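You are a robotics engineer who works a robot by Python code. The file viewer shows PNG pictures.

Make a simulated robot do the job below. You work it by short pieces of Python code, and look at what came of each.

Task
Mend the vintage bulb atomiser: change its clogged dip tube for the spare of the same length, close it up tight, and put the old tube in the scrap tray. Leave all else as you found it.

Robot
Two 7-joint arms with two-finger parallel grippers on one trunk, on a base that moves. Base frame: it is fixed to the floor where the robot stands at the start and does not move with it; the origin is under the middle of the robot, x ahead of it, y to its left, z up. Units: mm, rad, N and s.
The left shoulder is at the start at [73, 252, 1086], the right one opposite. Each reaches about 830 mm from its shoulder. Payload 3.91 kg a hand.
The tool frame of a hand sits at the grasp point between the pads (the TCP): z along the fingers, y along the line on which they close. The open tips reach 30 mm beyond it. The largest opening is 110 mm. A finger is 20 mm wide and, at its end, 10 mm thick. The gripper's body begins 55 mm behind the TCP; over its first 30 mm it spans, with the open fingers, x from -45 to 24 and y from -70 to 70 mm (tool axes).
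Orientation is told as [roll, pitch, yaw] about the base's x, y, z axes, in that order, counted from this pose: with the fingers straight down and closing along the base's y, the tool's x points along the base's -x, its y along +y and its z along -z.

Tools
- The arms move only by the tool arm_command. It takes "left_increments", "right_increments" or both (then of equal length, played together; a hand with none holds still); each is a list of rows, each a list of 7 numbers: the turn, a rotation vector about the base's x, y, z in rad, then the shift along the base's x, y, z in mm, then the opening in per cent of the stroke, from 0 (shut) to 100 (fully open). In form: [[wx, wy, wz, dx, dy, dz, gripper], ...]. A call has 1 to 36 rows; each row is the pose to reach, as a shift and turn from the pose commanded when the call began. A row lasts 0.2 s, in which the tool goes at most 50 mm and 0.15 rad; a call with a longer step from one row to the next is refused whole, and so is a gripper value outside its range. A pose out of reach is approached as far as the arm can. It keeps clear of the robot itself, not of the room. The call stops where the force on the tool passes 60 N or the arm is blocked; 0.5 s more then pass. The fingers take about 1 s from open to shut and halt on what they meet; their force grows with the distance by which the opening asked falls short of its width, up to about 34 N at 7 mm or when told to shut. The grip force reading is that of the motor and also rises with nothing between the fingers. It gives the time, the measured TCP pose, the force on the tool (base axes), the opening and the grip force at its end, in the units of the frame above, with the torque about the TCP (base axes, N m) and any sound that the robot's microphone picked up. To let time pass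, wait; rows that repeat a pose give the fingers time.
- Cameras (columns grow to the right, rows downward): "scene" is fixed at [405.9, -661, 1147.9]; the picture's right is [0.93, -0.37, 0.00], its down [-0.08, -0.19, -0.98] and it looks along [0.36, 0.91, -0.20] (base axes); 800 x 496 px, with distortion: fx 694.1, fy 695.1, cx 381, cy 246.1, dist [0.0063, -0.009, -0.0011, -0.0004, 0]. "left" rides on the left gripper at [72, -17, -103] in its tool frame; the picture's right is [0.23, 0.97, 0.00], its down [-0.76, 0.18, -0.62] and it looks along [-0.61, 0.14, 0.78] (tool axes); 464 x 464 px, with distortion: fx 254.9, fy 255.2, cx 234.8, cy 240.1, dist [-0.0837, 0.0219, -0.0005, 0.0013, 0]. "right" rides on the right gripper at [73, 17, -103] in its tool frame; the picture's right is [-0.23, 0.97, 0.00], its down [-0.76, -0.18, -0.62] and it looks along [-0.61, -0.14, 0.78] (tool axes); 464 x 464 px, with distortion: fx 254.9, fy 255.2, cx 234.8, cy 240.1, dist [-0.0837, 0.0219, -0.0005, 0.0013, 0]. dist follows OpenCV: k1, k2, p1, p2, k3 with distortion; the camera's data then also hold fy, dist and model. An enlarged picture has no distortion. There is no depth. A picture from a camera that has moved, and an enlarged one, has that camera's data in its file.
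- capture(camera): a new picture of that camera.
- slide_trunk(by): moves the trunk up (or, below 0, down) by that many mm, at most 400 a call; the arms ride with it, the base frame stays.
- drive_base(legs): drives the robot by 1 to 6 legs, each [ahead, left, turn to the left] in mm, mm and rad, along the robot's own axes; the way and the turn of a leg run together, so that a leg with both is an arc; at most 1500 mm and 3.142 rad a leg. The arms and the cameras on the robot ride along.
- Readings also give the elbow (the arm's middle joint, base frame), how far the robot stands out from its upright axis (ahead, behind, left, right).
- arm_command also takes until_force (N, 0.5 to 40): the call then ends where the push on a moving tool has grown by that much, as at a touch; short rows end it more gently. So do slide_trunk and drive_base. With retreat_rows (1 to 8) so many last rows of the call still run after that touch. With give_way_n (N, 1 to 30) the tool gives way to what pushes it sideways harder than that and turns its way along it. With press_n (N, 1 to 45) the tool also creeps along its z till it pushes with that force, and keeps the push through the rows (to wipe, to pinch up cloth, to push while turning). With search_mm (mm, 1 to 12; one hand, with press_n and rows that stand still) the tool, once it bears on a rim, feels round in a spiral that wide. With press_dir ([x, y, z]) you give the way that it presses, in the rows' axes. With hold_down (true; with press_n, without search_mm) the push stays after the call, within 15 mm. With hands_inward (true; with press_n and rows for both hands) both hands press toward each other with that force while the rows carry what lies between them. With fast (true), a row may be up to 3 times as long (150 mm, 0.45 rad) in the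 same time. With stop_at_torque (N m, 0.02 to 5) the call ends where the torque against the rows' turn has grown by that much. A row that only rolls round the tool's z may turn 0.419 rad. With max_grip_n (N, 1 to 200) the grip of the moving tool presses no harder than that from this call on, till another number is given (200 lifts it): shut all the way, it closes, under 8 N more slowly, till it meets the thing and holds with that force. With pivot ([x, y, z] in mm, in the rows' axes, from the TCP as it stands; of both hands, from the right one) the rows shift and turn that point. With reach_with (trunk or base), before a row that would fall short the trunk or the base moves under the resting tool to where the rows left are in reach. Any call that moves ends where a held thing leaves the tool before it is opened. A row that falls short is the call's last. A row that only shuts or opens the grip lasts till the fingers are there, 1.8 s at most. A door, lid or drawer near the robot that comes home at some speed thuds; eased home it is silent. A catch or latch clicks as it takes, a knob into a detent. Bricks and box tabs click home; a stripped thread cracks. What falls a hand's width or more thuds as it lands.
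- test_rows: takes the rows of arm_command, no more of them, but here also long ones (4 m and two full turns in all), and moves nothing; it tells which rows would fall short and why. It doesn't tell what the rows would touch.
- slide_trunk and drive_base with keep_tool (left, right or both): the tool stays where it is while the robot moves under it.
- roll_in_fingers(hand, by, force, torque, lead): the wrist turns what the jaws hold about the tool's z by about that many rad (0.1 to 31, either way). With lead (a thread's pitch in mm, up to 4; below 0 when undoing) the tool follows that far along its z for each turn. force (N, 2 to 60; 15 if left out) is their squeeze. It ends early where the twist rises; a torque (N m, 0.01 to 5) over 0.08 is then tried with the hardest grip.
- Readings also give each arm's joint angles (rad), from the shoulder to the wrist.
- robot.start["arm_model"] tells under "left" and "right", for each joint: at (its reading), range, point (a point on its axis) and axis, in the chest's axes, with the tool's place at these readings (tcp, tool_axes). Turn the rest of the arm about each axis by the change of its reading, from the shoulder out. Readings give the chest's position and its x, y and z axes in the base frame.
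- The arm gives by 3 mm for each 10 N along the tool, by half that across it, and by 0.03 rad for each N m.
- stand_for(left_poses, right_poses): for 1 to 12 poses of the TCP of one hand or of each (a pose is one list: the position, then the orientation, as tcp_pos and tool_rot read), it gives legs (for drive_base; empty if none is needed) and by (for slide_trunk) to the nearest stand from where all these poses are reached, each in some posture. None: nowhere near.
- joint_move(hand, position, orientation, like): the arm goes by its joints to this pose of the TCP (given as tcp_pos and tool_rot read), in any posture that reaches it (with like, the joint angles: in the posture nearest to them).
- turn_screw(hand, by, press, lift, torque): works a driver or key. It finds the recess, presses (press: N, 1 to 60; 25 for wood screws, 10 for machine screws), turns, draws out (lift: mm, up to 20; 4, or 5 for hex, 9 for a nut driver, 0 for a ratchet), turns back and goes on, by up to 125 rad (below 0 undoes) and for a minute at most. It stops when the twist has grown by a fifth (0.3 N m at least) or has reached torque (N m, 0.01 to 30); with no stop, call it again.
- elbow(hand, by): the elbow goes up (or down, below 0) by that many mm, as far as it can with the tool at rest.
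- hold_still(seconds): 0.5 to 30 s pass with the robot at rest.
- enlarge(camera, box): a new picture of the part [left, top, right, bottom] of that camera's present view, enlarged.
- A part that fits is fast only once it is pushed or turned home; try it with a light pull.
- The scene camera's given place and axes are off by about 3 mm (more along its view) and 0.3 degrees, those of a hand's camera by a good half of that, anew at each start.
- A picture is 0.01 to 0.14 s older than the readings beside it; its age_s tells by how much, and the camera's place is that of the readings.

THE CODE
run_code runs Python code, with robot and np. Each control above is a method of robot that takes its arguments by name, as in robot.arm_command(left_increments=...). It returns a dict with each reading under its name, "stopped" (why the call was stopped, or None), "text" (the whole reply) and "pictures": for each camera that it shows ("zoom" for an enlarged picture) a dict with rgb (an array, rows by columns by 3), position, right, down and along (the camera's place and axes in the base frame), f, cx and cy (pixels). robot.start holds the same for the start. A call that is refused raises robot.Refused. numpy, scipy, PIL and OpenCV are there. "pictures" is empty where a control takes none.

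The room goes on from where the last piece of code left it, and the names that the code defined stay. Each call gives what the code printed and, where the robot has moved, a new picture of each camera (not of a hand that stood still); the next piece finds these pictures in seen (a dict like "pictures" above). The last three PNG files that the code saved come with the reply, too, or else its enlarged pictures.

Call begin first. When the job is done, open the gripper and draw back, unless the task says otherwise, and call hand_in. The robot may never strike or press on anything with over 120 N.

Request:
begin()

```text
The code runs in /workdir/runs/start0.
time_s: 0.0
left_tcp_pos: [463.2, 186.9, 1025.8]
left_tool_rot: [0.002, 0.002, 0.0]
left_contact_force: [0.5, 0.3, 1.0]
left_wrist_torque: [-0.03, 0.02, 0.04]
left_width: 110.0
left_grip_force: 0.0
left_joint angles: [2.042, 0.677, -1.08, 1.923, 1.684, -2.011, 1.26]
left_elbow: [351.3, 440.0, 1082.2]
right_tcp_pos: [327.9, -160.1, 1041.9]
right_tool_rot: [0.001, 0.0, 0.0]
right_contact_force: [0.5, 0.2, 0.6]
right_wrist_torque: [0.03, 0.0, -0.03]
right_width: 110.1
right_grip_force: 0.1
right_joint angles: [2.059, 0.651, -0.956, 2.335, -1.168, 2.011, -1.377]
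right_elbow: [351.4, -431.7, 1091.2]
trunk travel left (down, up): [-350.0, 164.0]
robot x, y, heading: [-0.7, 1.2, 0.002]
stands out: [509.0, 306.0, 515.0, 510.0]
chest position: [56.4, -0.8, 1096.5]
chest axes: [[0.8595, 0.0, -0.5112], [0.0, 1.0, 0.0], [0.5112, 0.0, 0.8595]]
at 0 s; pictures: scene, right, left
```

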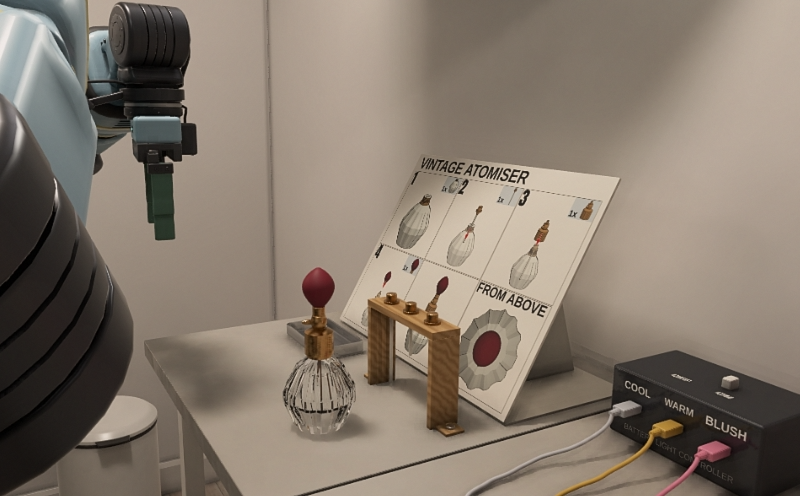

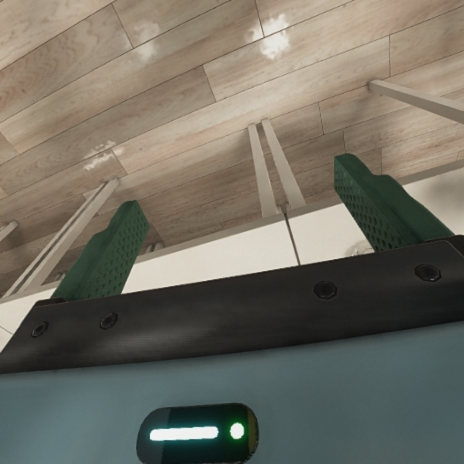

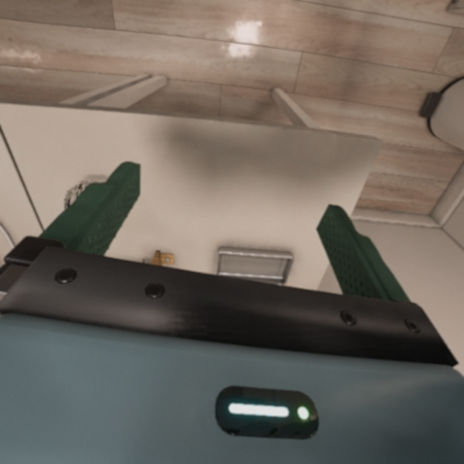

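```python
from PIL import Image
import os
print(robot.start.keys())
print(robot.start['arm_model'])
def save(p,name):
    Image.fromarray(np.asarray(p['rgb']).astype(np.uint8)).save(name)
r=robot.enlarge(camera='scene',box=[330,140,630,430]); save(r['pictures']['zoom'],'a.png')
print({k:v for k,v in r['pictures']['zoom'].items() if k!='rgb'}, r['pictures']['zoom']['rgb'].shape)
r=robot.enlarge(camera='scene',box=[260,255,390,445]); save(r['pictures']['zoom'],'b.png')
r=robot.enlarge(camera='scene',box=[345,280,485,445]); save(r['pictures']['zoom'],'c.png')
```

```text
dict_keys(['stopped', 'text', 'time_s', 'left_tcp_pos', 'left_tool_rot', 'left_contact_force', 'left_wrist_torque', 'left_width', 'left_grip_force', 'left_joint angles', 'left_elbow', 'right_tcp_pos', 'right_tool_rot', 'right_contact_force', 'right_wrist_torque', 'right_width', 'right_grip_force', 'right_joint angles', 'right_elbow', 'trunk travel left (down, up)', 'robot x, y, heading', 'stands out', 'chest position', 'chest axes', 'pictures', 'arm_model'])
{'left': {'at': [2.04291, 0.67684, -1.08018, 1.92283, 1.68477, -2.0101, 1.25926], 'range': [[-1.15192, 2.96706], [-0.40143, 2.56563], [-2.56563, 2.56563], [0.03491, 2.51327], [-2.86234, 2.86234], [-2.00713, 2.00713], [-3.00197, 3.00197]], 'point': [[20.0, 182.0, 0.0], [20.0, 252.0, 0.0], [89.3, 314.5, 35.4], [259.4, 439.8, 138.1], [283.9, 365.7, 204.9], [288.4, 185.7, 310.9], [316.5, 185.7, 263.6]], 'axis': [[0.0, -1.0, 0.0], [-0.4547, 0.0, 0.8906], [-0.6943, -0.6264, -0.3545], [0.6639, -0.3672, -0.6514], [-0.0214, 0.8614, -0.5074], [-0.8181, -0.3068, -0.4864], [-0.511, 0.0, 0.8596]], 'slides': [False, False, False, False, False, False, False], 'tcp': [385.5, 185.7, 147.6], 'tool_axes': [[-0.8596, -0.0003, -0.511], [-0.0002, 1.0, -0.0002], [0.511, 0.0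, -0.8596]]}, 'right': {'at': [2.06019, 0.65031, -0.95627, 2.33455, -1.1678, 2.00992, -1.37794], 'range': [[-1.15192, 2.96706], [-0.40143, 2.56563], [-2.56563, 2.56563], [0.03491, 2.51327], [-2.86234, 2.86234], [-2.00713, 2.00713], [-3.00197, 3.00197]], 'point': [[20.0, -182.0, 0.0], [20.0, -252.0, 0.0], [90.1, -312.5, 37.4], [258.7, -434.0, 146.8], [241.4, -346.3, 197.5], [164.9, -160.7, 255.3], [193.0, -160.7, 208.0]], 'axis': [[0.0, -1.0, 0.0], [0.4701, 0.0, -0.8826], [0.7024, -0.6055, 0.3742], [-0.6923, -0.4589, 0.5569], [-0.3663, 0.8884, 0.2768], [-0.8435, -0.1913, -0.502], [0.5114, 0.0, -0.8593]], 'slides': [False, False, False, False, False, False, False], 'tcp': [262.0, -160.7, 92.0], 'tool_axes': [[-0.8593, 0.0004, -0.5114], [0.0003, 1.0, 0.0002], [0.5114, 0.0, -0.8593]]}}
{'position': array([ 405.9, -661. , 1147.9]), 'right': array([ 0.9288, -0.3706,  0.    ]), 'down': array([-0.0757, -0.1897, -0.9789]), 'along': array([ 0.3628,  0.9092, -0.2043]), 'f': 1196.5, 'cx': 229.3, 'cy': 182.4, 'age_s': 0.118} (499, 800, 3)
at 0 s; pictures: a.png, b.png, c.png
```

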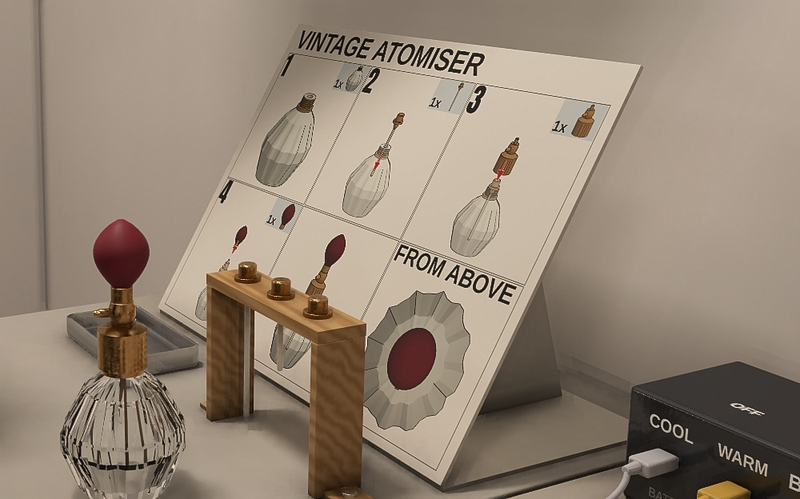

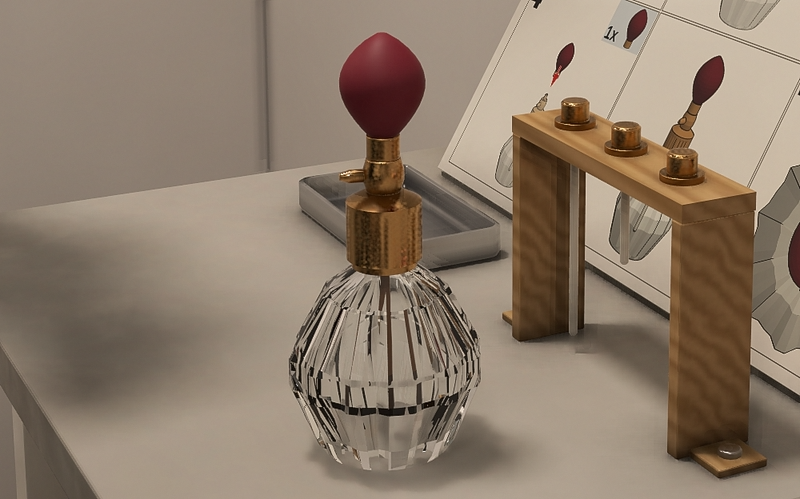

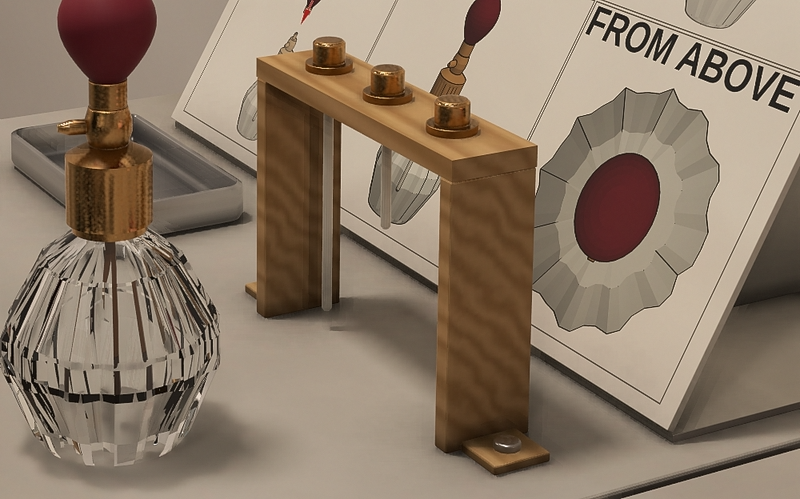

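```python
r=robot.enlarge(camera='scene',box=[440,175,610,300]); save(r['pictures']['zoom'],'a.png')
r=robot.enlarge(camera='scene',box=[345,235,485,335]); save(r['pictures']['zoom'],'b.png')
r=robot.enlarge(camera='scene',box=[260,260,380,370]); save(r['pictures']['zoom'],'c.png')
```

```text
at 0 s; pictures: a.png, b.png, c.png
```

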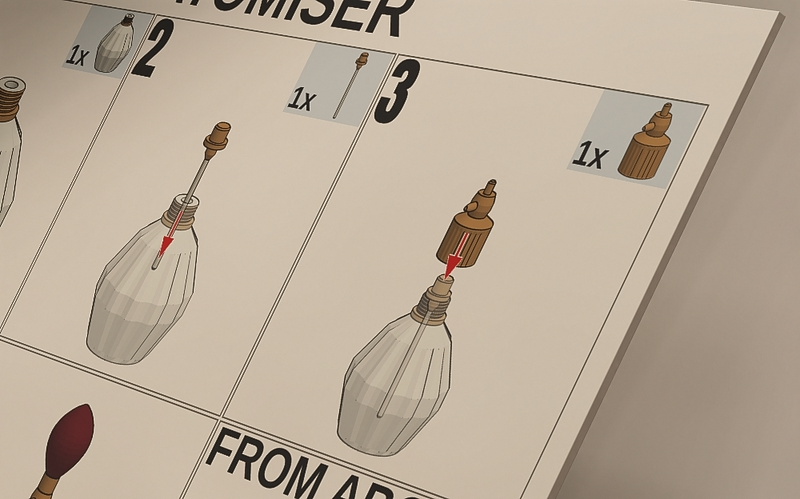

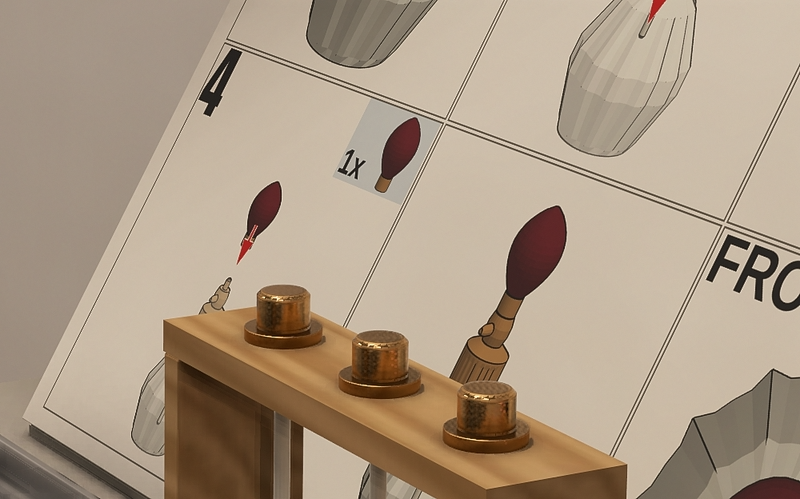

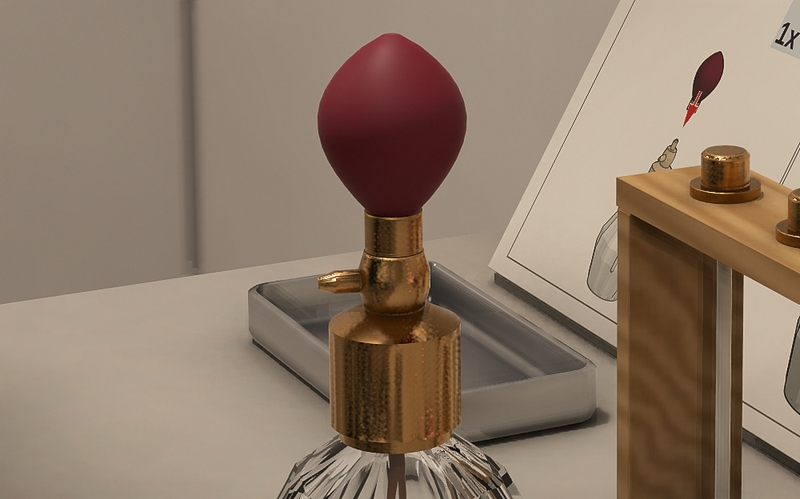

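```python
import cv2
from scipy.spatial.transform import Rotation as Rot
np.set_printoptions(precision=3,suppress=True)
R0=np.diag([-1.,1,-1])
def rpy2R(r): return Rot.from_euler('xyz',r).as_matrix()@R0
def R2rpy(R): return Rot.from_matrix(R@R0.T).as_euler('xyz')
def Kof(p): return np.array([[p['f'],0,p['cx']],[0,p.get('fy',p['f']),p['cy']],[0,0,1.]])
def ray(p,u,v):
    d=p.get('dist',None)
    if d is None: x,y=(u-p['cx'])/p['f'],(v-p['cy'])/p.get('fy',p['f'])
    else:
        x,y=cv2.undistortPoints(np.array([[[u,v]]],float),Kof(p),np.array(d,float))[0,0]
    w=np.array(p['right'])*x+np.array(p['down'])*y+np.array(p['along'])
    return np.array(p['position'],float),w/np.linalg.norm(w)
def proj(p,P):
    P=np.atleast_2d(np.array(P,float))-np.array(p['position'])
    C=np.stack([P@np.array(p['right']),P@np.array(p['down']),P@np.array(p['along'])],1)
    d=p.get('dist',None)
    o,_=cv2.projectPoints(C,np.zeros(3),np.zeros(3),Kof(p),np.zeros(5) if d is None else np.array(d,float))
    return o.reshape(-1,2)
def tri(*obs):
    A=np.zeros((3,3));b=np.zeros(3);rs=[]
    for p,u,v in obs:
        o,w=ray(p,u,v);M=np.eye(3)-np.outer(w,w);A+=M;b+=M@o;rs.append((o,M))
    X=np.linalg.solve(A,b)
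    return X,[round(float(np.linalg.norm(M@(X-o))),2) for o,M in rs]
def onz(p,u,v,z):
    o,w=ray(p,u,v);return o+w*(z-o[2])/w[2]
S0=robot.start['pictures']
print({k:v for k,v in S0['left'].items() if k!='rgb'})
print({k:v for k,v in S0['scene'].items() if k!='rgb'})
print('table corner',tri((S0['scene'],145,341),(S0['left'],381,139)))
print('bottle',tri((S0['scene'],319,400),(S0['left'],88,200)))
print('tray corner',tri((S0['scene'],287,323),(S0['left'],293,253)))
r=robot.enlarge(camera='left',box=[0,100,400,340]); save(r['pictures']['zoom'],'a.png')
```

```text
{'position': array([ 389.9,  170.4, 1128.9]), 'right': array([-0.228,  0.974, -0.   ]), 'down': array([0.761, 0.178, 0.624]), 'along': array([ 0.608,  0.142, -0.781]), 'f': 254.9, 'cx': 234.8, 'cy': 240.1, 'fy': 255.2, 'dist': array([-0.084,  0.022, -0.001,  0.001,  0.   ]), 'model': 'radial', 'age_s': 0.102}
{'position': array([ 405.9, -661. , 1147.9]), 'right': array([ 0.929, -0.371,  0.   ]), 'down': array([-0.076, -0.19 , -0.979]), 'along': array([ 0.363,  0.909, -0.204]), 'f': 694.1, 'cx': 381.0, 'cy': 246.1, 'fy': 695.1, 'dist': array([ 0.006, -0.009, -0.001, -0.   ,  0.   ]), 'model': 'radial', 'age_s': 0.118}
table corner (array([442.168, 375.59 , 800.437]), [1.68, 1.68])
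bottle (array([601.218,  13.007, 831.467]), [2.01, 2.01])
tray corner (array([643.594, 328.23 , 815.601]), [4.32, 4.32])
at 0 s; pictures: a.png
```

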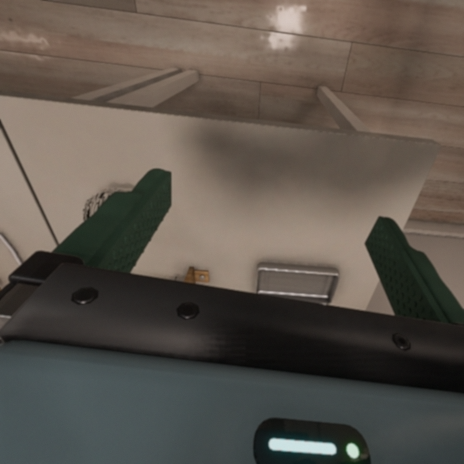

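```python
st=dict(robot.start)
G={'left':100,'right':100}
def upd(r):
    st.update({k:v for k,v in r.items() if k!='pictures'}); return r
def P(h): return np.array(st[h+'_tcp_pos'],float)
def Rm(h): return rpy2R(st[h+'_tool_rot'])
def show(r,hs=('left','right')):
    print('t',r.get('time_s'),'stopped:',r.get('stopped'))
    for h in hs:
        if h+'_tcp_pos' in r:
            print(' ',h,r[h+'_tcp_pos'],r[h+'_tool_rot'],'F',r[h+'_contact_force'],'T',r[h+'_wrist_torque'],'w',r[h+'_width'],'g',r[h+'_grip_force'],'q',r[h+'_joint angles'])
    for l in r['text'].split('\n'):
        k=l.split(':')[0]
        if not (k.startswith('left_') or k.startswith('right_') or k in('time_s','trunk travel left (down, up)','robot x, y, heading','stands out','chest position','chest axes')): print('  |',l)
def mkrows(dp,w,g,step=30,rstep=0.12,n=None):
    dp=np.array(dp,float);w=np.array(w,float)
    if n is None: n=int(max(1,np.ceil(np.linalg.norm(dp)/step),np.ceil(np.linalg.norm(w)/rstep)))
    return [[*(w*(i+1)/n),*(dp*(i+1)/n),g] for i in range(n)]
def rel(h,dp=(0,0,0),w=(0,0,0),g=None,step=30,rstep=0.12,n=None,hold=0,quiet=False,**kw):
    if g is not None: G[h]=g
    rows=mkrows(dp,w,G[h],step,rstep,n); rows+= [rows[-1]]*hold
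    rows=[[float(x) for x in r] for r in rows]
    r=upd(robot.arm_command(**{h+'_increments':rows},**kw))
    if not quiet or r['stopped']: show(r,(h,))
    return r
def delta(h,p=None,R=None):
    dp=np.zeros(3) if p is None else np.array(p,float)-P(h)
    w=np.zeros(3) if R is None else Rot.from_matrix(R@Rm(h).T).as_rotvec()
    return dp,w
def go(h,p=None,R=None,**kw):
    dp,w=delta(h,p,R); return rel(h,dp,w,**kw)
def test(h,p=None,R=None):
    dp,w=delta(h,p,R); rows=[[float(x) for x in r] for r in mkrows(dp,w,G[h],50,0.15)]
    print(robot.test_rows(**{h+'_increments':rows})['text'])
def cap(c): return robot.capture(camera=c)['pictures'][c]
def zoom(c,box,name=None):
    p=robot.enlarge(camera=c,box=[int(b) for b in box])['pictures']['zoom']
    if name: save(p,name)
    return p
sc=S0['scene']
for n,(u,v) in dict(bulbtop=(318,267),collartop=(319,333),collarbot=(319,356),widest=(319,395)).items():
    o,w=ray(sc,u,v); t=(13-o[1])/w[1]; print(n,o+t*w)
for n,(u,v) in dict(base=(320,425),leg1=(370,385),leg2=(430,429),leg2b=(458,424),board1=(341,322),board2=(506,426),trayA=(288,338),trayB=(365,351),seam1=(300,495),seam2=(610,410),edge=(240,495)).items():
    print(n,onz(sc,u,v,800))
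print(robot.stand_for(right_poses=[[601,13,900,0,0,0],[601,13,1050,0,0,0],[720,-20,930,0,0,0],[720,-20,1050,0,0,0]],left_poses=[[720,50,1050,0,0,0],[720,-20,930,0,0,0],[680,270,860,0,0,0],[601,13,1020,0,0,0]])['text'])
```

```text
bulbtop [604.569  13.    979.789]
collartop [604.284  13.    908.177]
collarbot [603.8    13.    882.586]
widest [602.966  13.    838.374]
base [605.414  19.731 800.   ]
leg1 [695.498 101.914 800.   ]
leg2 [713.491 -33.682 800.   ]
leg2b [747.324 -34.367 800.   ]
board1 [742.387 356.083 800.   ]
board2 [793.869 -58.139 800.   ]
trayA [643.936 312.333 800.   ]
trayB [731.95  217.548 800.   ]
seam1 [ 548.42  -106.541  800.   ]
seam2 [926.542 -67.856 800.   ]
edge [498.122 -86.437 800.   ]
legs: [[225.0, 0.0, 0.0]]
by: 0.0
at 0 s; pictures: scene
```

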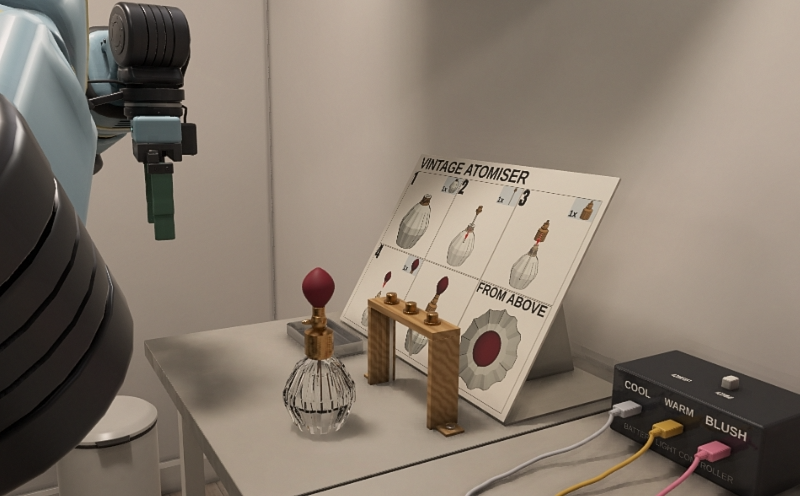

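```python
test('left',[470,100,980],rpy2R([0,-0.7,0]))
r=go('left',[470,100,980],rpy2R([0,-0.7,0]))
L1=r['pictures']['left']
```

```text
every row is in reach
t 1.9 stopped: None
  left [468.1, 99.3, 978.7] [-0.003, -0.701, -0.003] F [0.1, 0.3, 0.4] T [0.04, 0.0, 0.02] w 110.0 g 0.0 q [2.178, 0.571, -1.47, 2.307, 1.002, -1.728, 1.66]
  | left joints allow a turn about the tool's z of: [5.061, -1.571]
Traceback (most recent call last):
  File "code5", line 3, in <module>
    L1=r['pictures']['left']
       ~~~~~~~~~~~~~^^^^^^^^
KeyError: 'left'
at 2 s; pictures: scene, left
```

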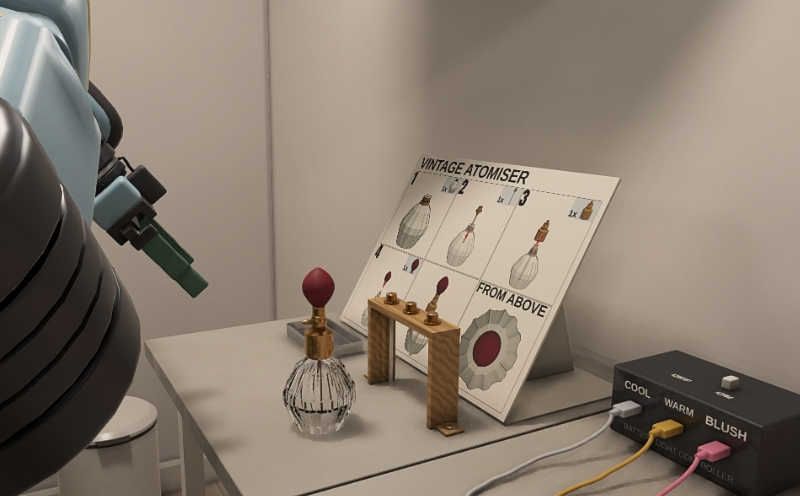

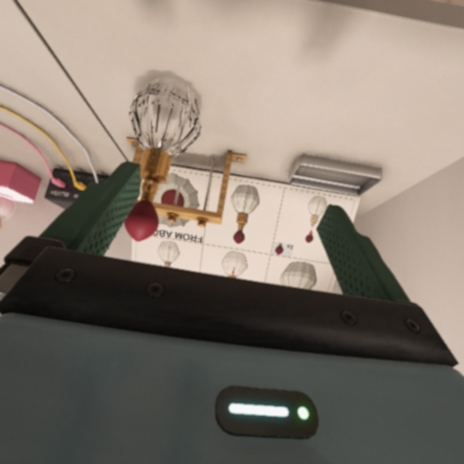

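```python
L1=seen['left']
def zoom2(c,box,name=None,up=2):
    p=robot.enlarge(camera=c,box=[int(b) for b in box])['pictures']['zoom']
    if name:
        im=Image.fromarray(np.asarray(p['rgb']).astype(np.uint8))
        if c!='scene' and up!=1: im=im.resize((im.width*up,im.height*up),Image.BICUBIC)
        im.save(name)
    if c!='scene' and up!=1:
        p=dict(p); p['f']*=up; p['cx']=(p['cx']+.5)*up-.5; p['cy']=(p['cy']+.5)*up-.5
        p['rgb']=cv2.resize(np.asarray(p['rgb']),None,fx=up,fy=up,interpolation=cv2.INTER_CUBIC)
    return p
ZL1=zoom2('left',[80,65,260,245],'a.png')
ZL2=zoom2('left',[140,130,250,240],'b.png')
ZS1=zoom2('scene',[260,255,390,445],'c.png')
for z in (ZL1,ZL2,ZS1): print({k:v for k,v in z.items() if k!='rgb'})
```

```text
{'position': array([ 346.8,   83.6, 1011.2]), 'right': array([-0.171,  0.974, -0.148]), 'down': array([0.18 , 0.178, 0.967]), 'along': array([ 0.969,  0.139, -0.206]), 'f': 1237.4, 'cx': 802.1, 'cy': 903.7, 'age_s': 0.11}
{'position': array([ 346.8,   83.6, 1011.2]), 'right': array([-0.171,  0.974, -0.148]), 'down': array([0.18 , 0.178, 0.967]), 'along': array([ 0.969,  0.139, -0.206]), 'f': 2095.2, 'cx': 801.9, 'cy': 928.7, 'age_s': 0.11}
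{'position': array([ 405.9, -661. , 1147.9]), 'right': array([ 0.929, -0.371,  0.   ]), 'down': array([-0.076, -0.19 , -0.979]), 'along': array([ 0.363,  0.909, -0.204]), 'f': 1825.4, 'cx': 547.1, 'cy': -23.5, 'age_s': 0.126}
at 2 s; pictures: a.png, b.png, c.png
```

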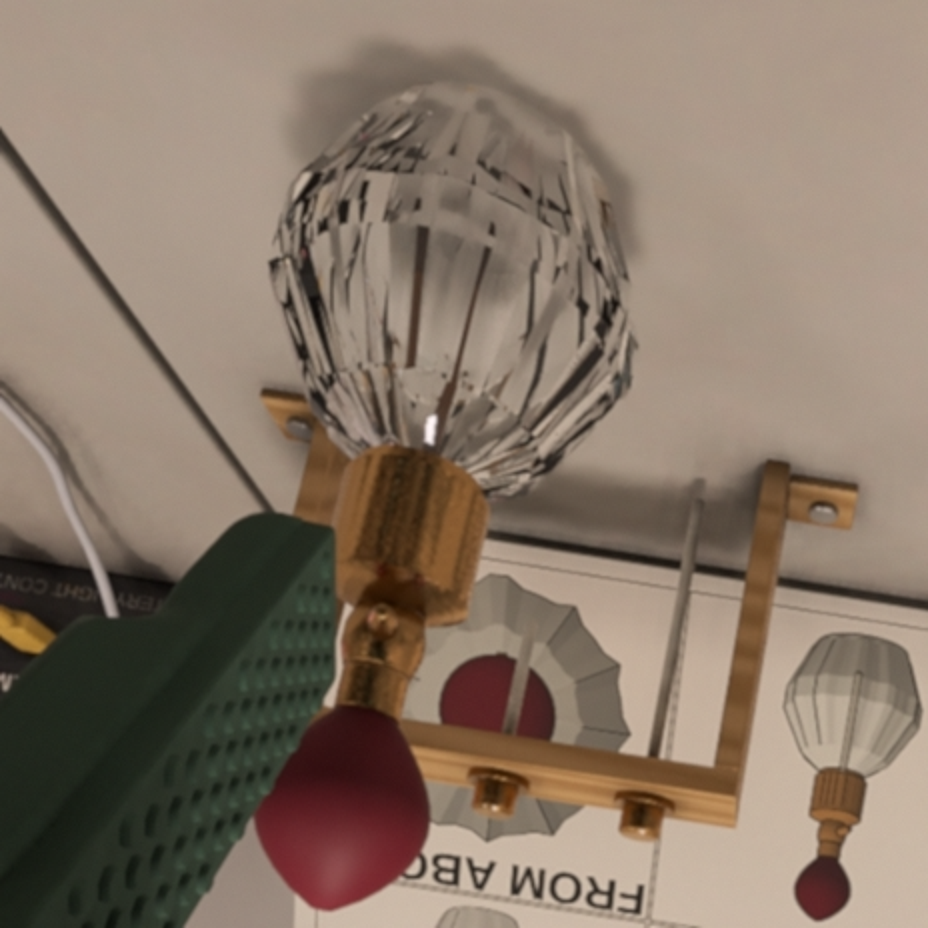

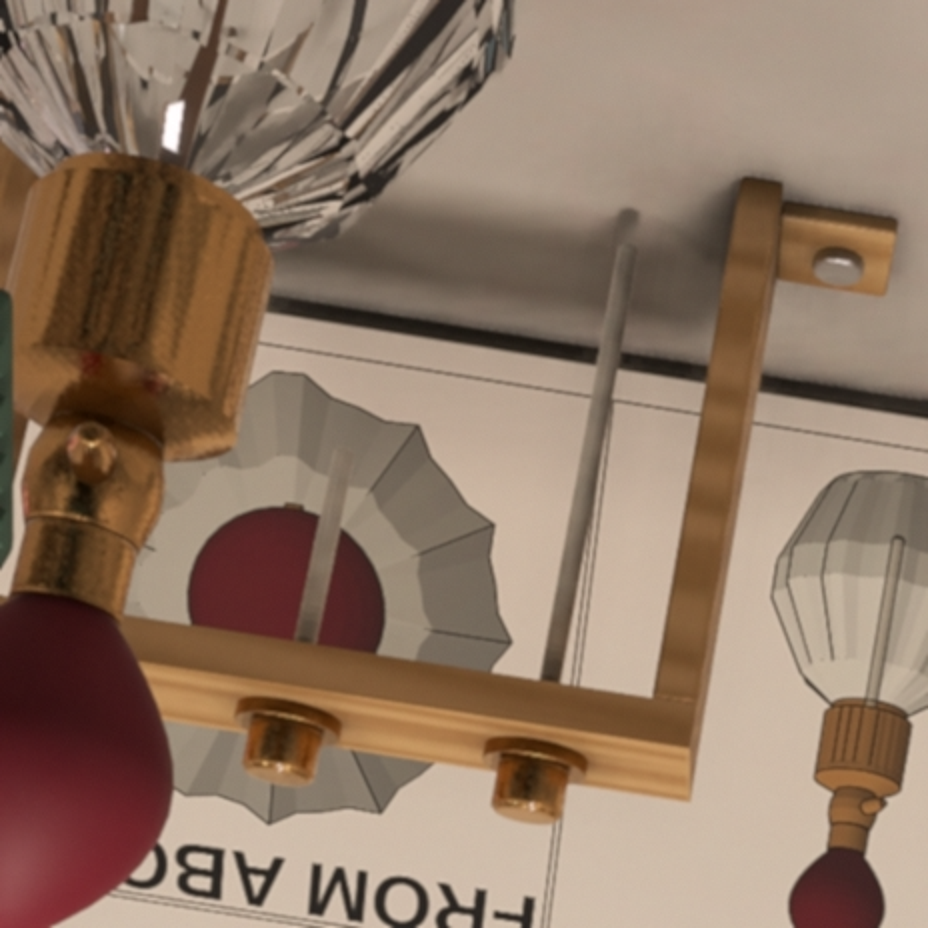

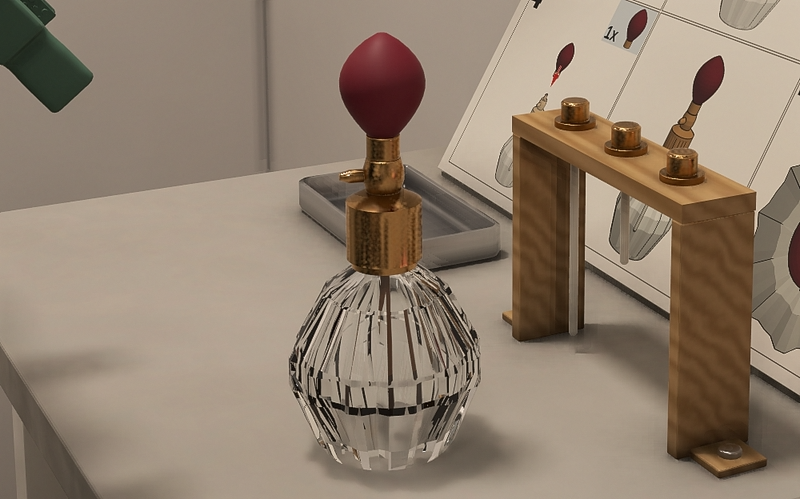

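```python
print('bulb top',tri((ZL1,330,905),(ZS1,382,33)))
print('bulb ctr',tri((ZL1,343,812),(ZS1,382,80)))
print('nozzle tip',tri((ZL2,88,447),(ZS1,340,177)))
print('head1 top',tri((ZL2,526,808),(ZS1,574,101)))
print('head2 top',tri((ZL2,279,769),(ZS1,625,126)))
print('tube1 end',tri((ZL2,626,250),(ZS1,573,333)))
print('tube2 end',tri((ZL2,342,452),(ZS1,624,262)))
print('rack corner',tri((ZL2,690,748),(ZS1,513,117)))
print('rack foot',tri((ZL2,742,179),(ZS1,520,341)))
r=go('left',[490,170,960],rpy2R([0,-0.75,-0.3]))
L2=cap('left')
print(proj(L2,[[715,30,860],[605,17,880]]))
```

```text
bulb top (array([608.199,  25.06 , 974.903]), [1.18, 1.18])
bulb ctr (array([607.289,  23.641, 955.678]), [1.36, 1.36])
nozzle tip (array([589.848,  25.821, 917.882]), [0.17, 0.17])
head1 top (array([716.278,  83.808, 920.672]), [0.58, 0.58])
head2 top (array([721.952,  39.368, 920.481]), [0.46, 0.46])
tube1 end (array([716.099,  83.254, 808.619]), [0.26, 0.26])
tube2 end (array([721.833,  38.698, 858.42 ]), [0.01, 0.01])
rack corner (array([696.186, 109.502, 909.01 ]), [0.11, 0.11])
rack foot (array([696.434, 101.691, 800.387]), [0.24, 0.24])
t 2.9 stopped: None
  left [491.5, 169.6, 961.3] [0.003, -0.753, -0.302] F [0.2, -0.6, 0.3] T [0.01, 0.02, 0.01] w 110.0 g 0.0 q [2.087, 0.951, -1.464, 2.367, 0.932, -1.321, 1.18]
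  | left joints allow a turn about the tool's z of: [4.538, -2.443]
[[173.529 185.549]
 [123.517 163.712]]
at 3 s; pictures: scene, left
```

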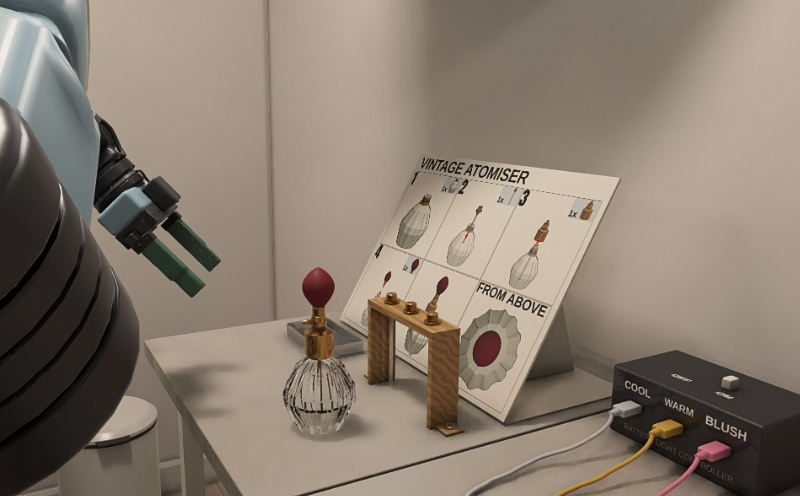

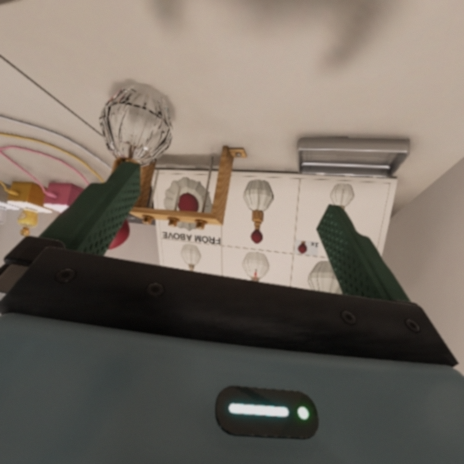

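```python
ZT=zoom2('left',[285,100,425,240],'c.png')
r=go('left',[510,175,950],rpy2R([0,-0.75,-0.65]))
L3=cap('left')
c=proj(L3,[[720,35,860],[607,24,885]]);print(c)
ZL3=zoom2('left',[c[0,0]-55,c[0,1]-55,c[0,0]+55,c[0,1]+55],'a.png')
ZL4=zoom2('left',[c[1,0]-90,c[1,1]-90,c[1,0]+90,c[1,1]+90],'b.png')
```

```text
t 4.0 stopped: None
  left [509.8, 174.6, 950.3] [-0.001, -0.748, -0.652] F [0.8, -0.5, 0.4] T [0.03, 0.01, 0.04] w 110.0 g 0.0 q [2.056, 1.051, -1.484, 2.241, 1.145, -0.99, 0.658]
  | left joints allow a turn about the tool's z of: [4.014, -2.443]
[[226.022 202.036]
 [167.303 189.523]]
at 4 s; pictures: scene, left, c.png, a.png, b.png
```

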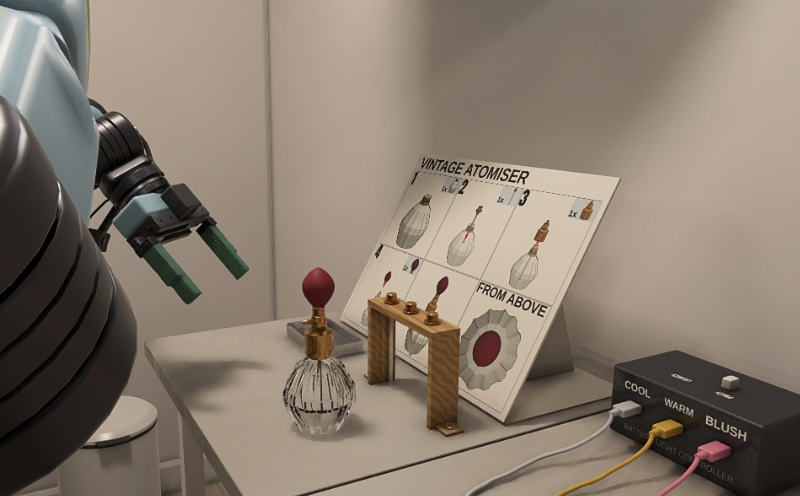

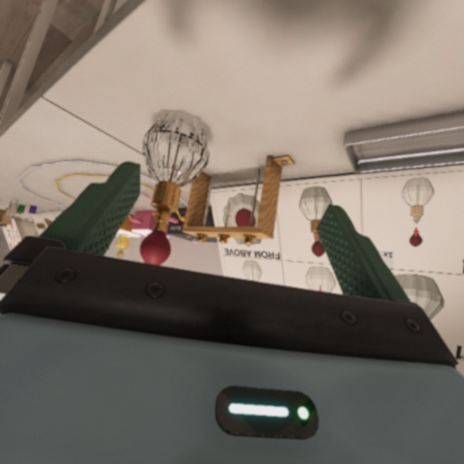

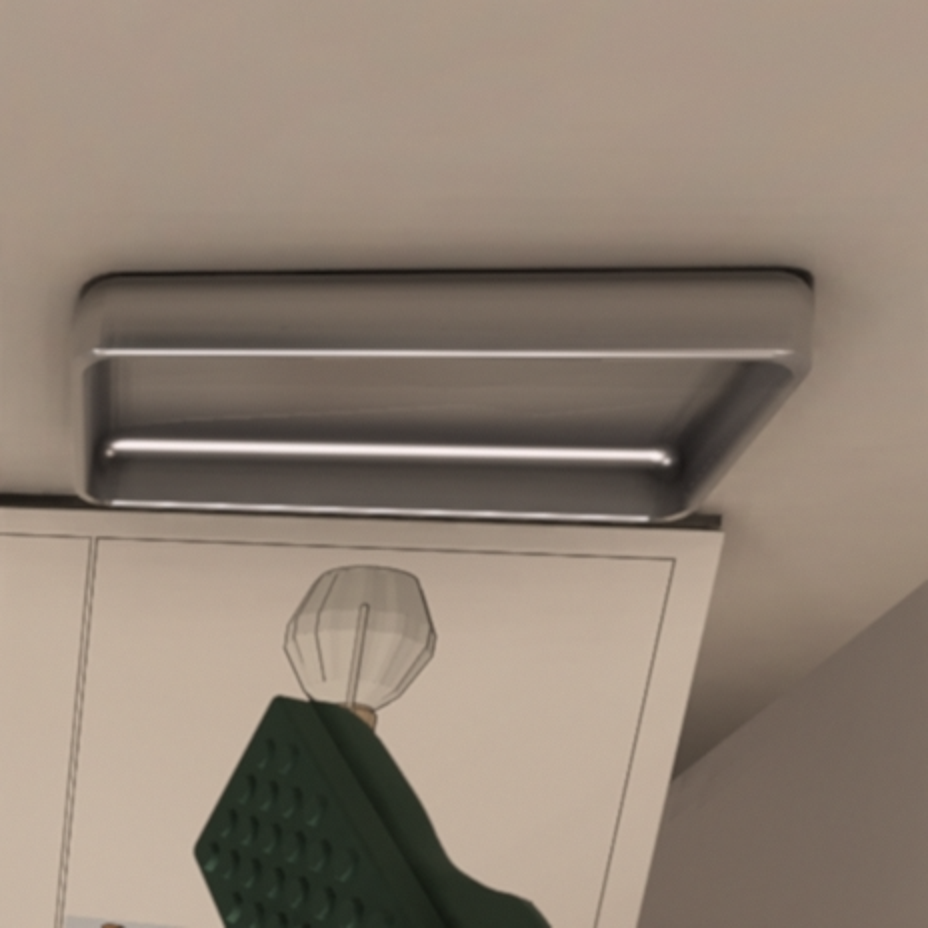

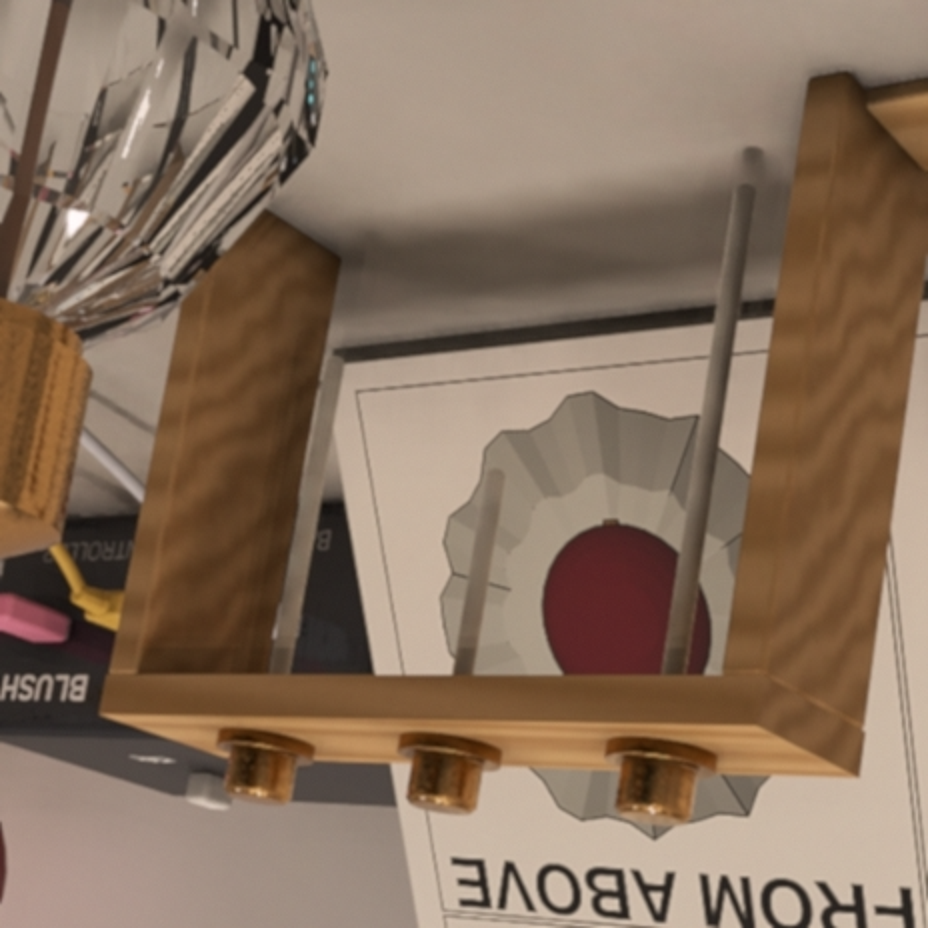

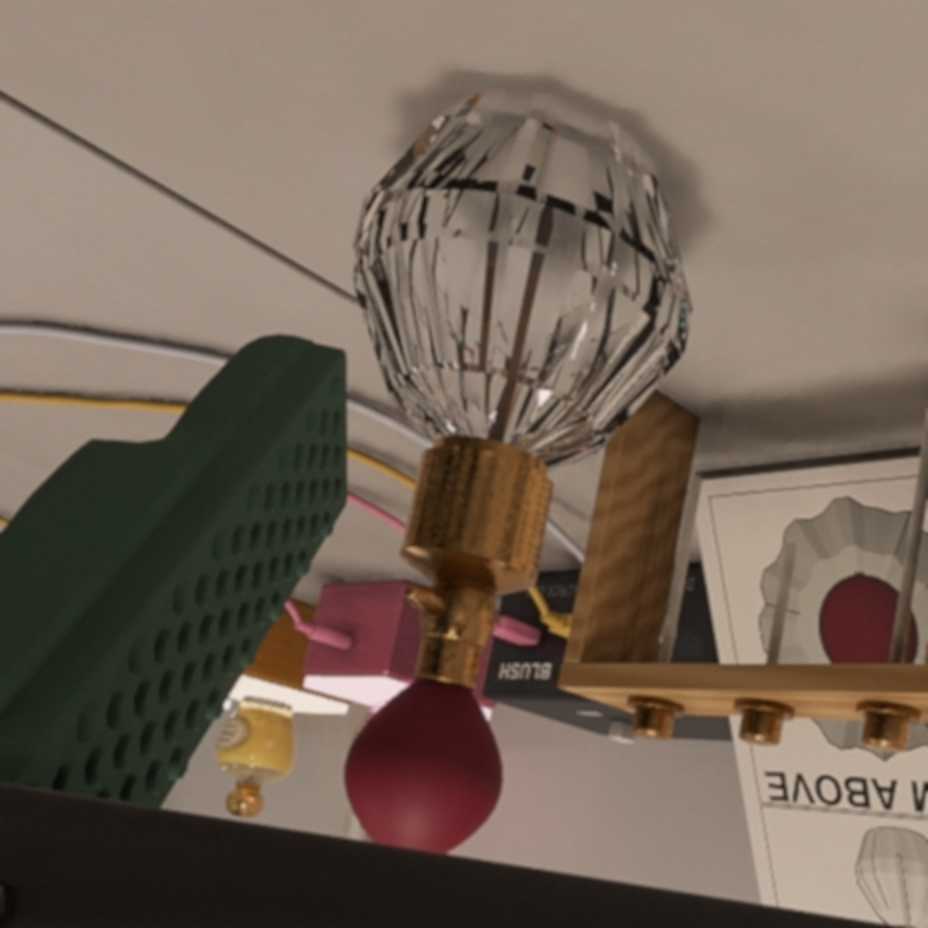

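```python
h1=tri((ZL2,526,808),(ZS1,574,101),(ZL3,654,815));h2=tri((ZL2,279,769),(ZS1,625,126),(ZL3,442,803));h3=tri((ZS1,682,153),(ZL3,258,795))
print(h1,h2,h3)
def onaxis(p,u,v,xy):
    o,w=ray(p,u,v); t=((np.array(xy[:2])-o[:2])@w[:2])/(w[:2]@w[:2]); X=o+t*w; return X
print('tube ends',onaxis(ZL3,744,188,h1[0]),onaxis(ZL3,495,472,h2[0]),onaxis(ZL3,335,357,h3[0]))
print('tray floor front',onz(ZT,80,278,800),onz(ZT,815,270,800))
print('tray rim',[onz(ZT,u,v,816) for u,v in[(78,352),(812,355),(695,521),(78,502)]])
print('board top',[ (u,v,onaxis(sc,u,v,(860,-50))) for u,v in[(620,178)]])
print('table feet',onz(S0['right'],262,122,0),onz(S0['right'],372,86,0),onz(S0['left'],160,80,0),onz(S0['left'],276,92,0))
print('top of pic',[onz(S0['right'],u,0,0) for u in (0,232,463)])
def Rhold(head,th):
    z=np.array([np.cos(head)*np.cos(th),np.sin(head)*np.cos(th),-np.sin(th)])
    x=np.array([np.cos(head)*np.sin(th),np.sin(head)*np.sin(th),np.cos(th)])
    return np.stack([x,np.cross(z,x),z],1)
B=np.array([607.3,24,837])
LP=[[607,24,915,0,0,0],[607,24,1040,0,0,0],[727,-5,943,0,0,0],[727,-5,1035,0,0,0],[680,270,860,0,0,0]]
for hd in (30,45,60):
    R=Rhold(np.radians(hd),np.radians(17)); p=B-18*R[:,2]
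    RP=[[*map(float,p),*map(float,R2rpy(R))],[*map(float,p-80*R[:,2]),*map(float,R2rpy(R))]]
    print(hd,RP[0],robot.stand_for(left_poses=LP,right_poses=RP)['text'])
```

```text
(array([716.743,  84.255, 921.106]), [1.24, 0.17, 1.25]) (array([722.274,  39.63 , 920.934]), [1.03, 0.15, 1.14]) (array([728.294,  -4.926, 921.458]), [0.7, 0.7])
tube ends [716.681  84.128 809.641] [722.315  39.696 859.584] [728.146  -5.125 833.007]
tray floor front [660.376 201.99  800.   ] [643.029 327.868 800.   ]
tray rim [array([660.349, 203.413, 816.   ]), array([643.587, 328.301, 816.   ]), array([709.79 , 339.818, 816.   ]), array([726.979, 210.816, 816.   ])]
board top [(620, 178, array([ 901.681,  -85.934, 1069.861]))]
table feet [545.231 -94.394   0.   ] [500.978 360.357   0.   ] [562.086 -87.508   0.   ] [503.02  363.472   0.   ]
top of pic [array([ -67.964, -901.667,    0.   ]), array([ 125.95 , -125.645,    0.   ]), array([296.918, 646.938,   0.   ])]
30 [592.3926841763704, 15.393257196332682, 842.2626906850093, 0.0, 1.2740903539558608, -2.6179938779914944] legs: [[225.0, -75.0, 0.0]]
by: 0.0
45 [595.1282275991966, 11.828227599196643, 842.2626906850093, 0.0, 1.2740903539558603, -2.356194490192345] legs: [[150.0, 0.0, 0.0], [0.0, 0.0, -0.262]]
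by: 0.0
60 [598.6932571963326, 9.092684176370398, 842.2626906850093, 0.0, 1.2740903539558608, -2.0943951023931957] legs: [[225.0, -75.0, 0.0]]
by: 0.0
at 4 s; pictures: scene
```

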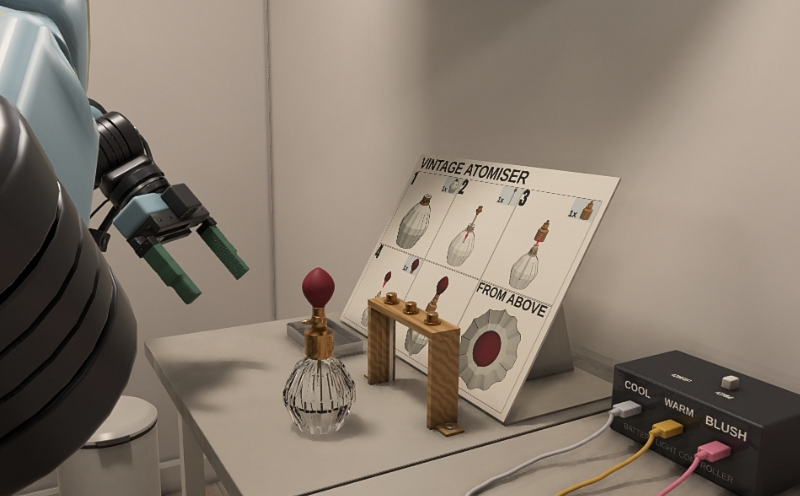

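```python
from scipy.optimize import least_squares
AM=robot.start['arm_model']
def fk(h,q,chest=None):
    m=AM[h]; R=np.eye(3); t=np.zeros(3); pts=[]
    for i in range(7):
        a=np.array(m['axis'][i]);a=a/np.linalg.norm(a);p=np.array(m['point'][i]); pts.append(R@p+t)
        Ri=Rot.from_rotvec(a*(q[i]-m['at'][i])).as_matrix()
        t=R@(p-Ri@p)+t; R=R@Ri
    tp=R@np.array(m['tcp'])+t; TR=R@np.array(m['tool_axes']).T
    if chest is None: chest=(np.array(st['chest position']),np.array(st['chest axes']).T)
    c,C=chest
    return C@tp+c,C@TR,[C@p+c for p in pts]
print(fk('left',st['left_joint angles'])[:2],P('left'),Rm('left'))
def ik(h,p,R,q0,chest=None,wq=0.5):
    rg=np.array(AM[h]['range']); mid=rg.mean(1); half=(rg[:,1]-rg[:,0])/2
    def f(q):
        a,Ra,_=fk(h,q,chest)
        return np.r_[a-p,200*Rot.from_matrix(Ra@R.T).as_rotvec(),wq*((q-mid)/half)**3*np.array([1,1,1,1,1,1,.3])]
    s=least_squares(f,np.clip(q0,rg[:,0]+1e-3,rg[:,1]-1e-3),bounds=(rg[:,0],rg[:,1]))
    return s.x,np.linalg.norm(s.fun[:6])
c0=np.array(st['chest position']);C0=np.array(st['chest axes']).T
for dx,dy in [(150,-75),(200,-75),(200,-130)]:
    ch=(c0+[dx,dy,0],C0); print('base',dx,dy)
    for lp in LP:
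        q,e=ik('left',np.array(lp[:3],float),R0,robot.start['left_joint angles'],ch); print('  L',lp[:3],q,round(e,1),fk('left',q,ch)[2][3])
    for hd in (30,45,60):
        R=Rhold(np.radians(hd),np.radians(17)); p=B-18*R[:,2]
        for q0 in ([1,.5,-.5,2,-1,1,1.5],[1,.5,-.5,2,1,-1,-1.5]):
            q,e=ik('right',p,R,np.array(q0),ch); pts=fk('right',q,ch)[2]; print('  R',hd,q,round(e,1),pts[3],pts[5])
```

```text
(array([509.948, 173.129, 950.08 ]), array([[-0.583,  0.607,  0.54 ],
       [ 0.445,  0.795, -0.413],
       [-0.68 , -0.   , -0.733]])) [509.8 174.6 950.3] [[-0.583  0.607  0.54 ]
 [ 0.445  0.794 -0.414]
 [-0.68  -0.001 -0.733]]
base 150 -75
  L [607, 24, 915] [ 2.231  0.538 -1.643  1.936  1.664 -1.524  1.393] 0.0 [ 523.207  320.838 1116.482]
  L [607, 24, 1040] [ 2.454  0.515 -1.541  1.832  1.913 -1.682  1.342] 0.0 [ 510.354  313.787 1185.829]
  L [727, -5, 943] [ 2.25   0.301 -1.632  1.352  1.705 -1.58   1.048] 0.0 [ 547.751  246.19  1126.093]
  L [727, -5, 1035] [ 2.411  0.267 -1.612  1.256  1.836 -1.696  1.   ] 0.0 [ 538.486  234.996 1178.731]
  L [680, 270, 860] [ 2.024  1.014 -1.549  1.705  1.518 -1.525  0.692] 0.0 [ 424.651  442.726 1065.634]
  R 30 [ 0.218 -0.401 -0.476  2.064 -2.862  0.663 -0.731] 42.0 [ 154.158 -185.23   788.532] [ 445.031 -111.544  860.857]
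  R 30 [ 1.031  0.189 -1.25   2.076 -0.42  -1.17  -2.211] 0.0 [ 389.04  -362.484  794.069] [435.017 -75.433 897.753]
  R 45 [ 0.332 -0.401 -0.452  2.095 -2.862  0.956 -0.713] 7.1 [ 188.383 -185.825  782.179] [ 469.812 -122.686  892.084]
  R 45 [ 1.182  0.348 -1.298  2.1   -0.155 -0.917 -2.239] 0.0 [ 423.627 -414.425  828.951] [ 466.622 -116.634  897.754]
  R 60 [ 0.773  0.144 -0.74   2.053 -2.614  0.853 -0.198] 0.0 [ 322.373 -355.825  764.418] [ 507.88  -148.286  897.764]
  R 60 [ 1.336  0.463 -1.359  2.053  0.149 -0.607 -2.375] 0.0 [ 450.594 -450.237  869.632] [ 507.812 -148.249  897.758]
base 200 -75
  L [607, 24, 915] [ 2.241  0.568 -1.638  2.117  1.666 -1.516  1.542] 0.0 [ 568.36   329.901 1118.93 ]
  L [607, 24, 1040] [ 2.459  0.552 -1.493  2.009  1.952 -1.675  1.489] 0.0 [ 554.273  325.041 1186.891]
  L [727, -5, 943] [ 2.268  0.38  -1.633  1.594  1.717 -1.564  1.209] 0.0 [ 590.442  271.799 1130.818]
  L [727, -5, 1035] [ 2.429  0.354 -1.59   1.506  1.864 -1.68   1.165] 0.0 [ 580.452  263.387 1182.996]
  L [680, 270, 860] [ 1.99   1.133 -1.52   1.915  1.503 -1.533  0.781] 0.0 [ 441.018  464.878 1063.787]
  R 30 [ 0.007 -0.401 -0.557  2.161 -2.862  0.584 -0.84 ] 41.0 [ 143.447 -183.29   811.024] [ 439.08  -108.045  858.   ]
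  R 30 [ 0.85   0.154 -1.242  2.173 -0.545 -1.199 -2.318] 0.0 [ 384.998 -351.076  768.219] [435.016 -75.429 897.756]
  R 45 [ 0.143 -0.401 -0.519  2.208 -2.862  0.925 -0.799] 10.7 [ 181.932 -184.205  795.225] [ 470.288 -125.287  888.214]
  R 45 [ 1.043  0.331 -1.296  2.215 -0.251 -1.004 -2.304] 0.0 [ 437.488 -408.788  802.579] [ 466.621 -116.632  897.756]
  R 60 [ 0.594  0.092 -0.722  2.187 -2.707  0.922 -0.267] 0.0 [ 314.418 -338.822  751.011] [ 507.879 -148.286  897.761]
  R 60 [ 1.223  0.464 -1.352  2.187  0.046 -0.719 -2.381] 0.0 [ 475.12  -450.703  845.656] [ 507.812 -148.248  897.758]
base 200 -130
  L [607, 24, 915] [ 2.226  0.745 -1.625  2.189  1.654 -1.542  1.44 ] 0.0 [ 537.378  324.625 1111.508]
  L [607, 24, 1040] [ 2.459  0.718 -1.491  2.078  1.953 -1.708  1.397] 0.0 [ 527.283  317.437 1177.024]
  L [727, -5, 943] [ 2.267  0.527 -1.632  1.677  1.707 -1.574  1.146] 0.0 [ 573.239  262.59  1127.954]
  L [727, -5, 1035] [ 2.434  0.498 -1.596  1.59   1.858 -1.693  1.106] 0.0 [ 565.048  253.727 1179.11 ]
  L [680, 270, 860] [ 1.943  1.227 -1.463  1.85   1.503 -1.538  0.621] 0.0 [ 412.93   424.295 1062.23 ]
  R 30 [ 2.341 -0.401 -2.294  2.016 -2.862  1.553  2.437] 4.7 [ 568.182 -232.227 1131.291] [435.04  -73.077 902.792]
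  R 30 [ 0.939  0.015 -1.329  2.014 -0.573 -1.248 -2.236] 0.0 [ 410.119 -358.943  778.319] [435.017 -75.432 897.753]
  R 45 [ 0.198 -0.401 -0.598  2.065 -2.862  0.799 -0.768] 25.3 [ 196.8   -237.346  791.804] [ 476.301 -136.373  875.176]
  R 45 [ 1.108  0.172 -1.368  2.077 -0.291 -1.05  -2.247] 0.0 [ 458.122 -410.928  805.122] [ 466.622 -116.633  897.754]
  R 60 [ 0.663 -0.002 -0.841  2.069 -2.847  0.887 -0.163] 0.0 [ 334.643 -359.94   754.733] [ 507.882 -148.287  897.766]
  R 60 [ 1.258  0.294 -1.397  2.069 -0.001 -0.773 -2.341] 0.0 [ 493.142 -451.027  839.686] [ 507.813 -148.249  897.757]
at 4 s; pictures: none, as the robot has not moved
```

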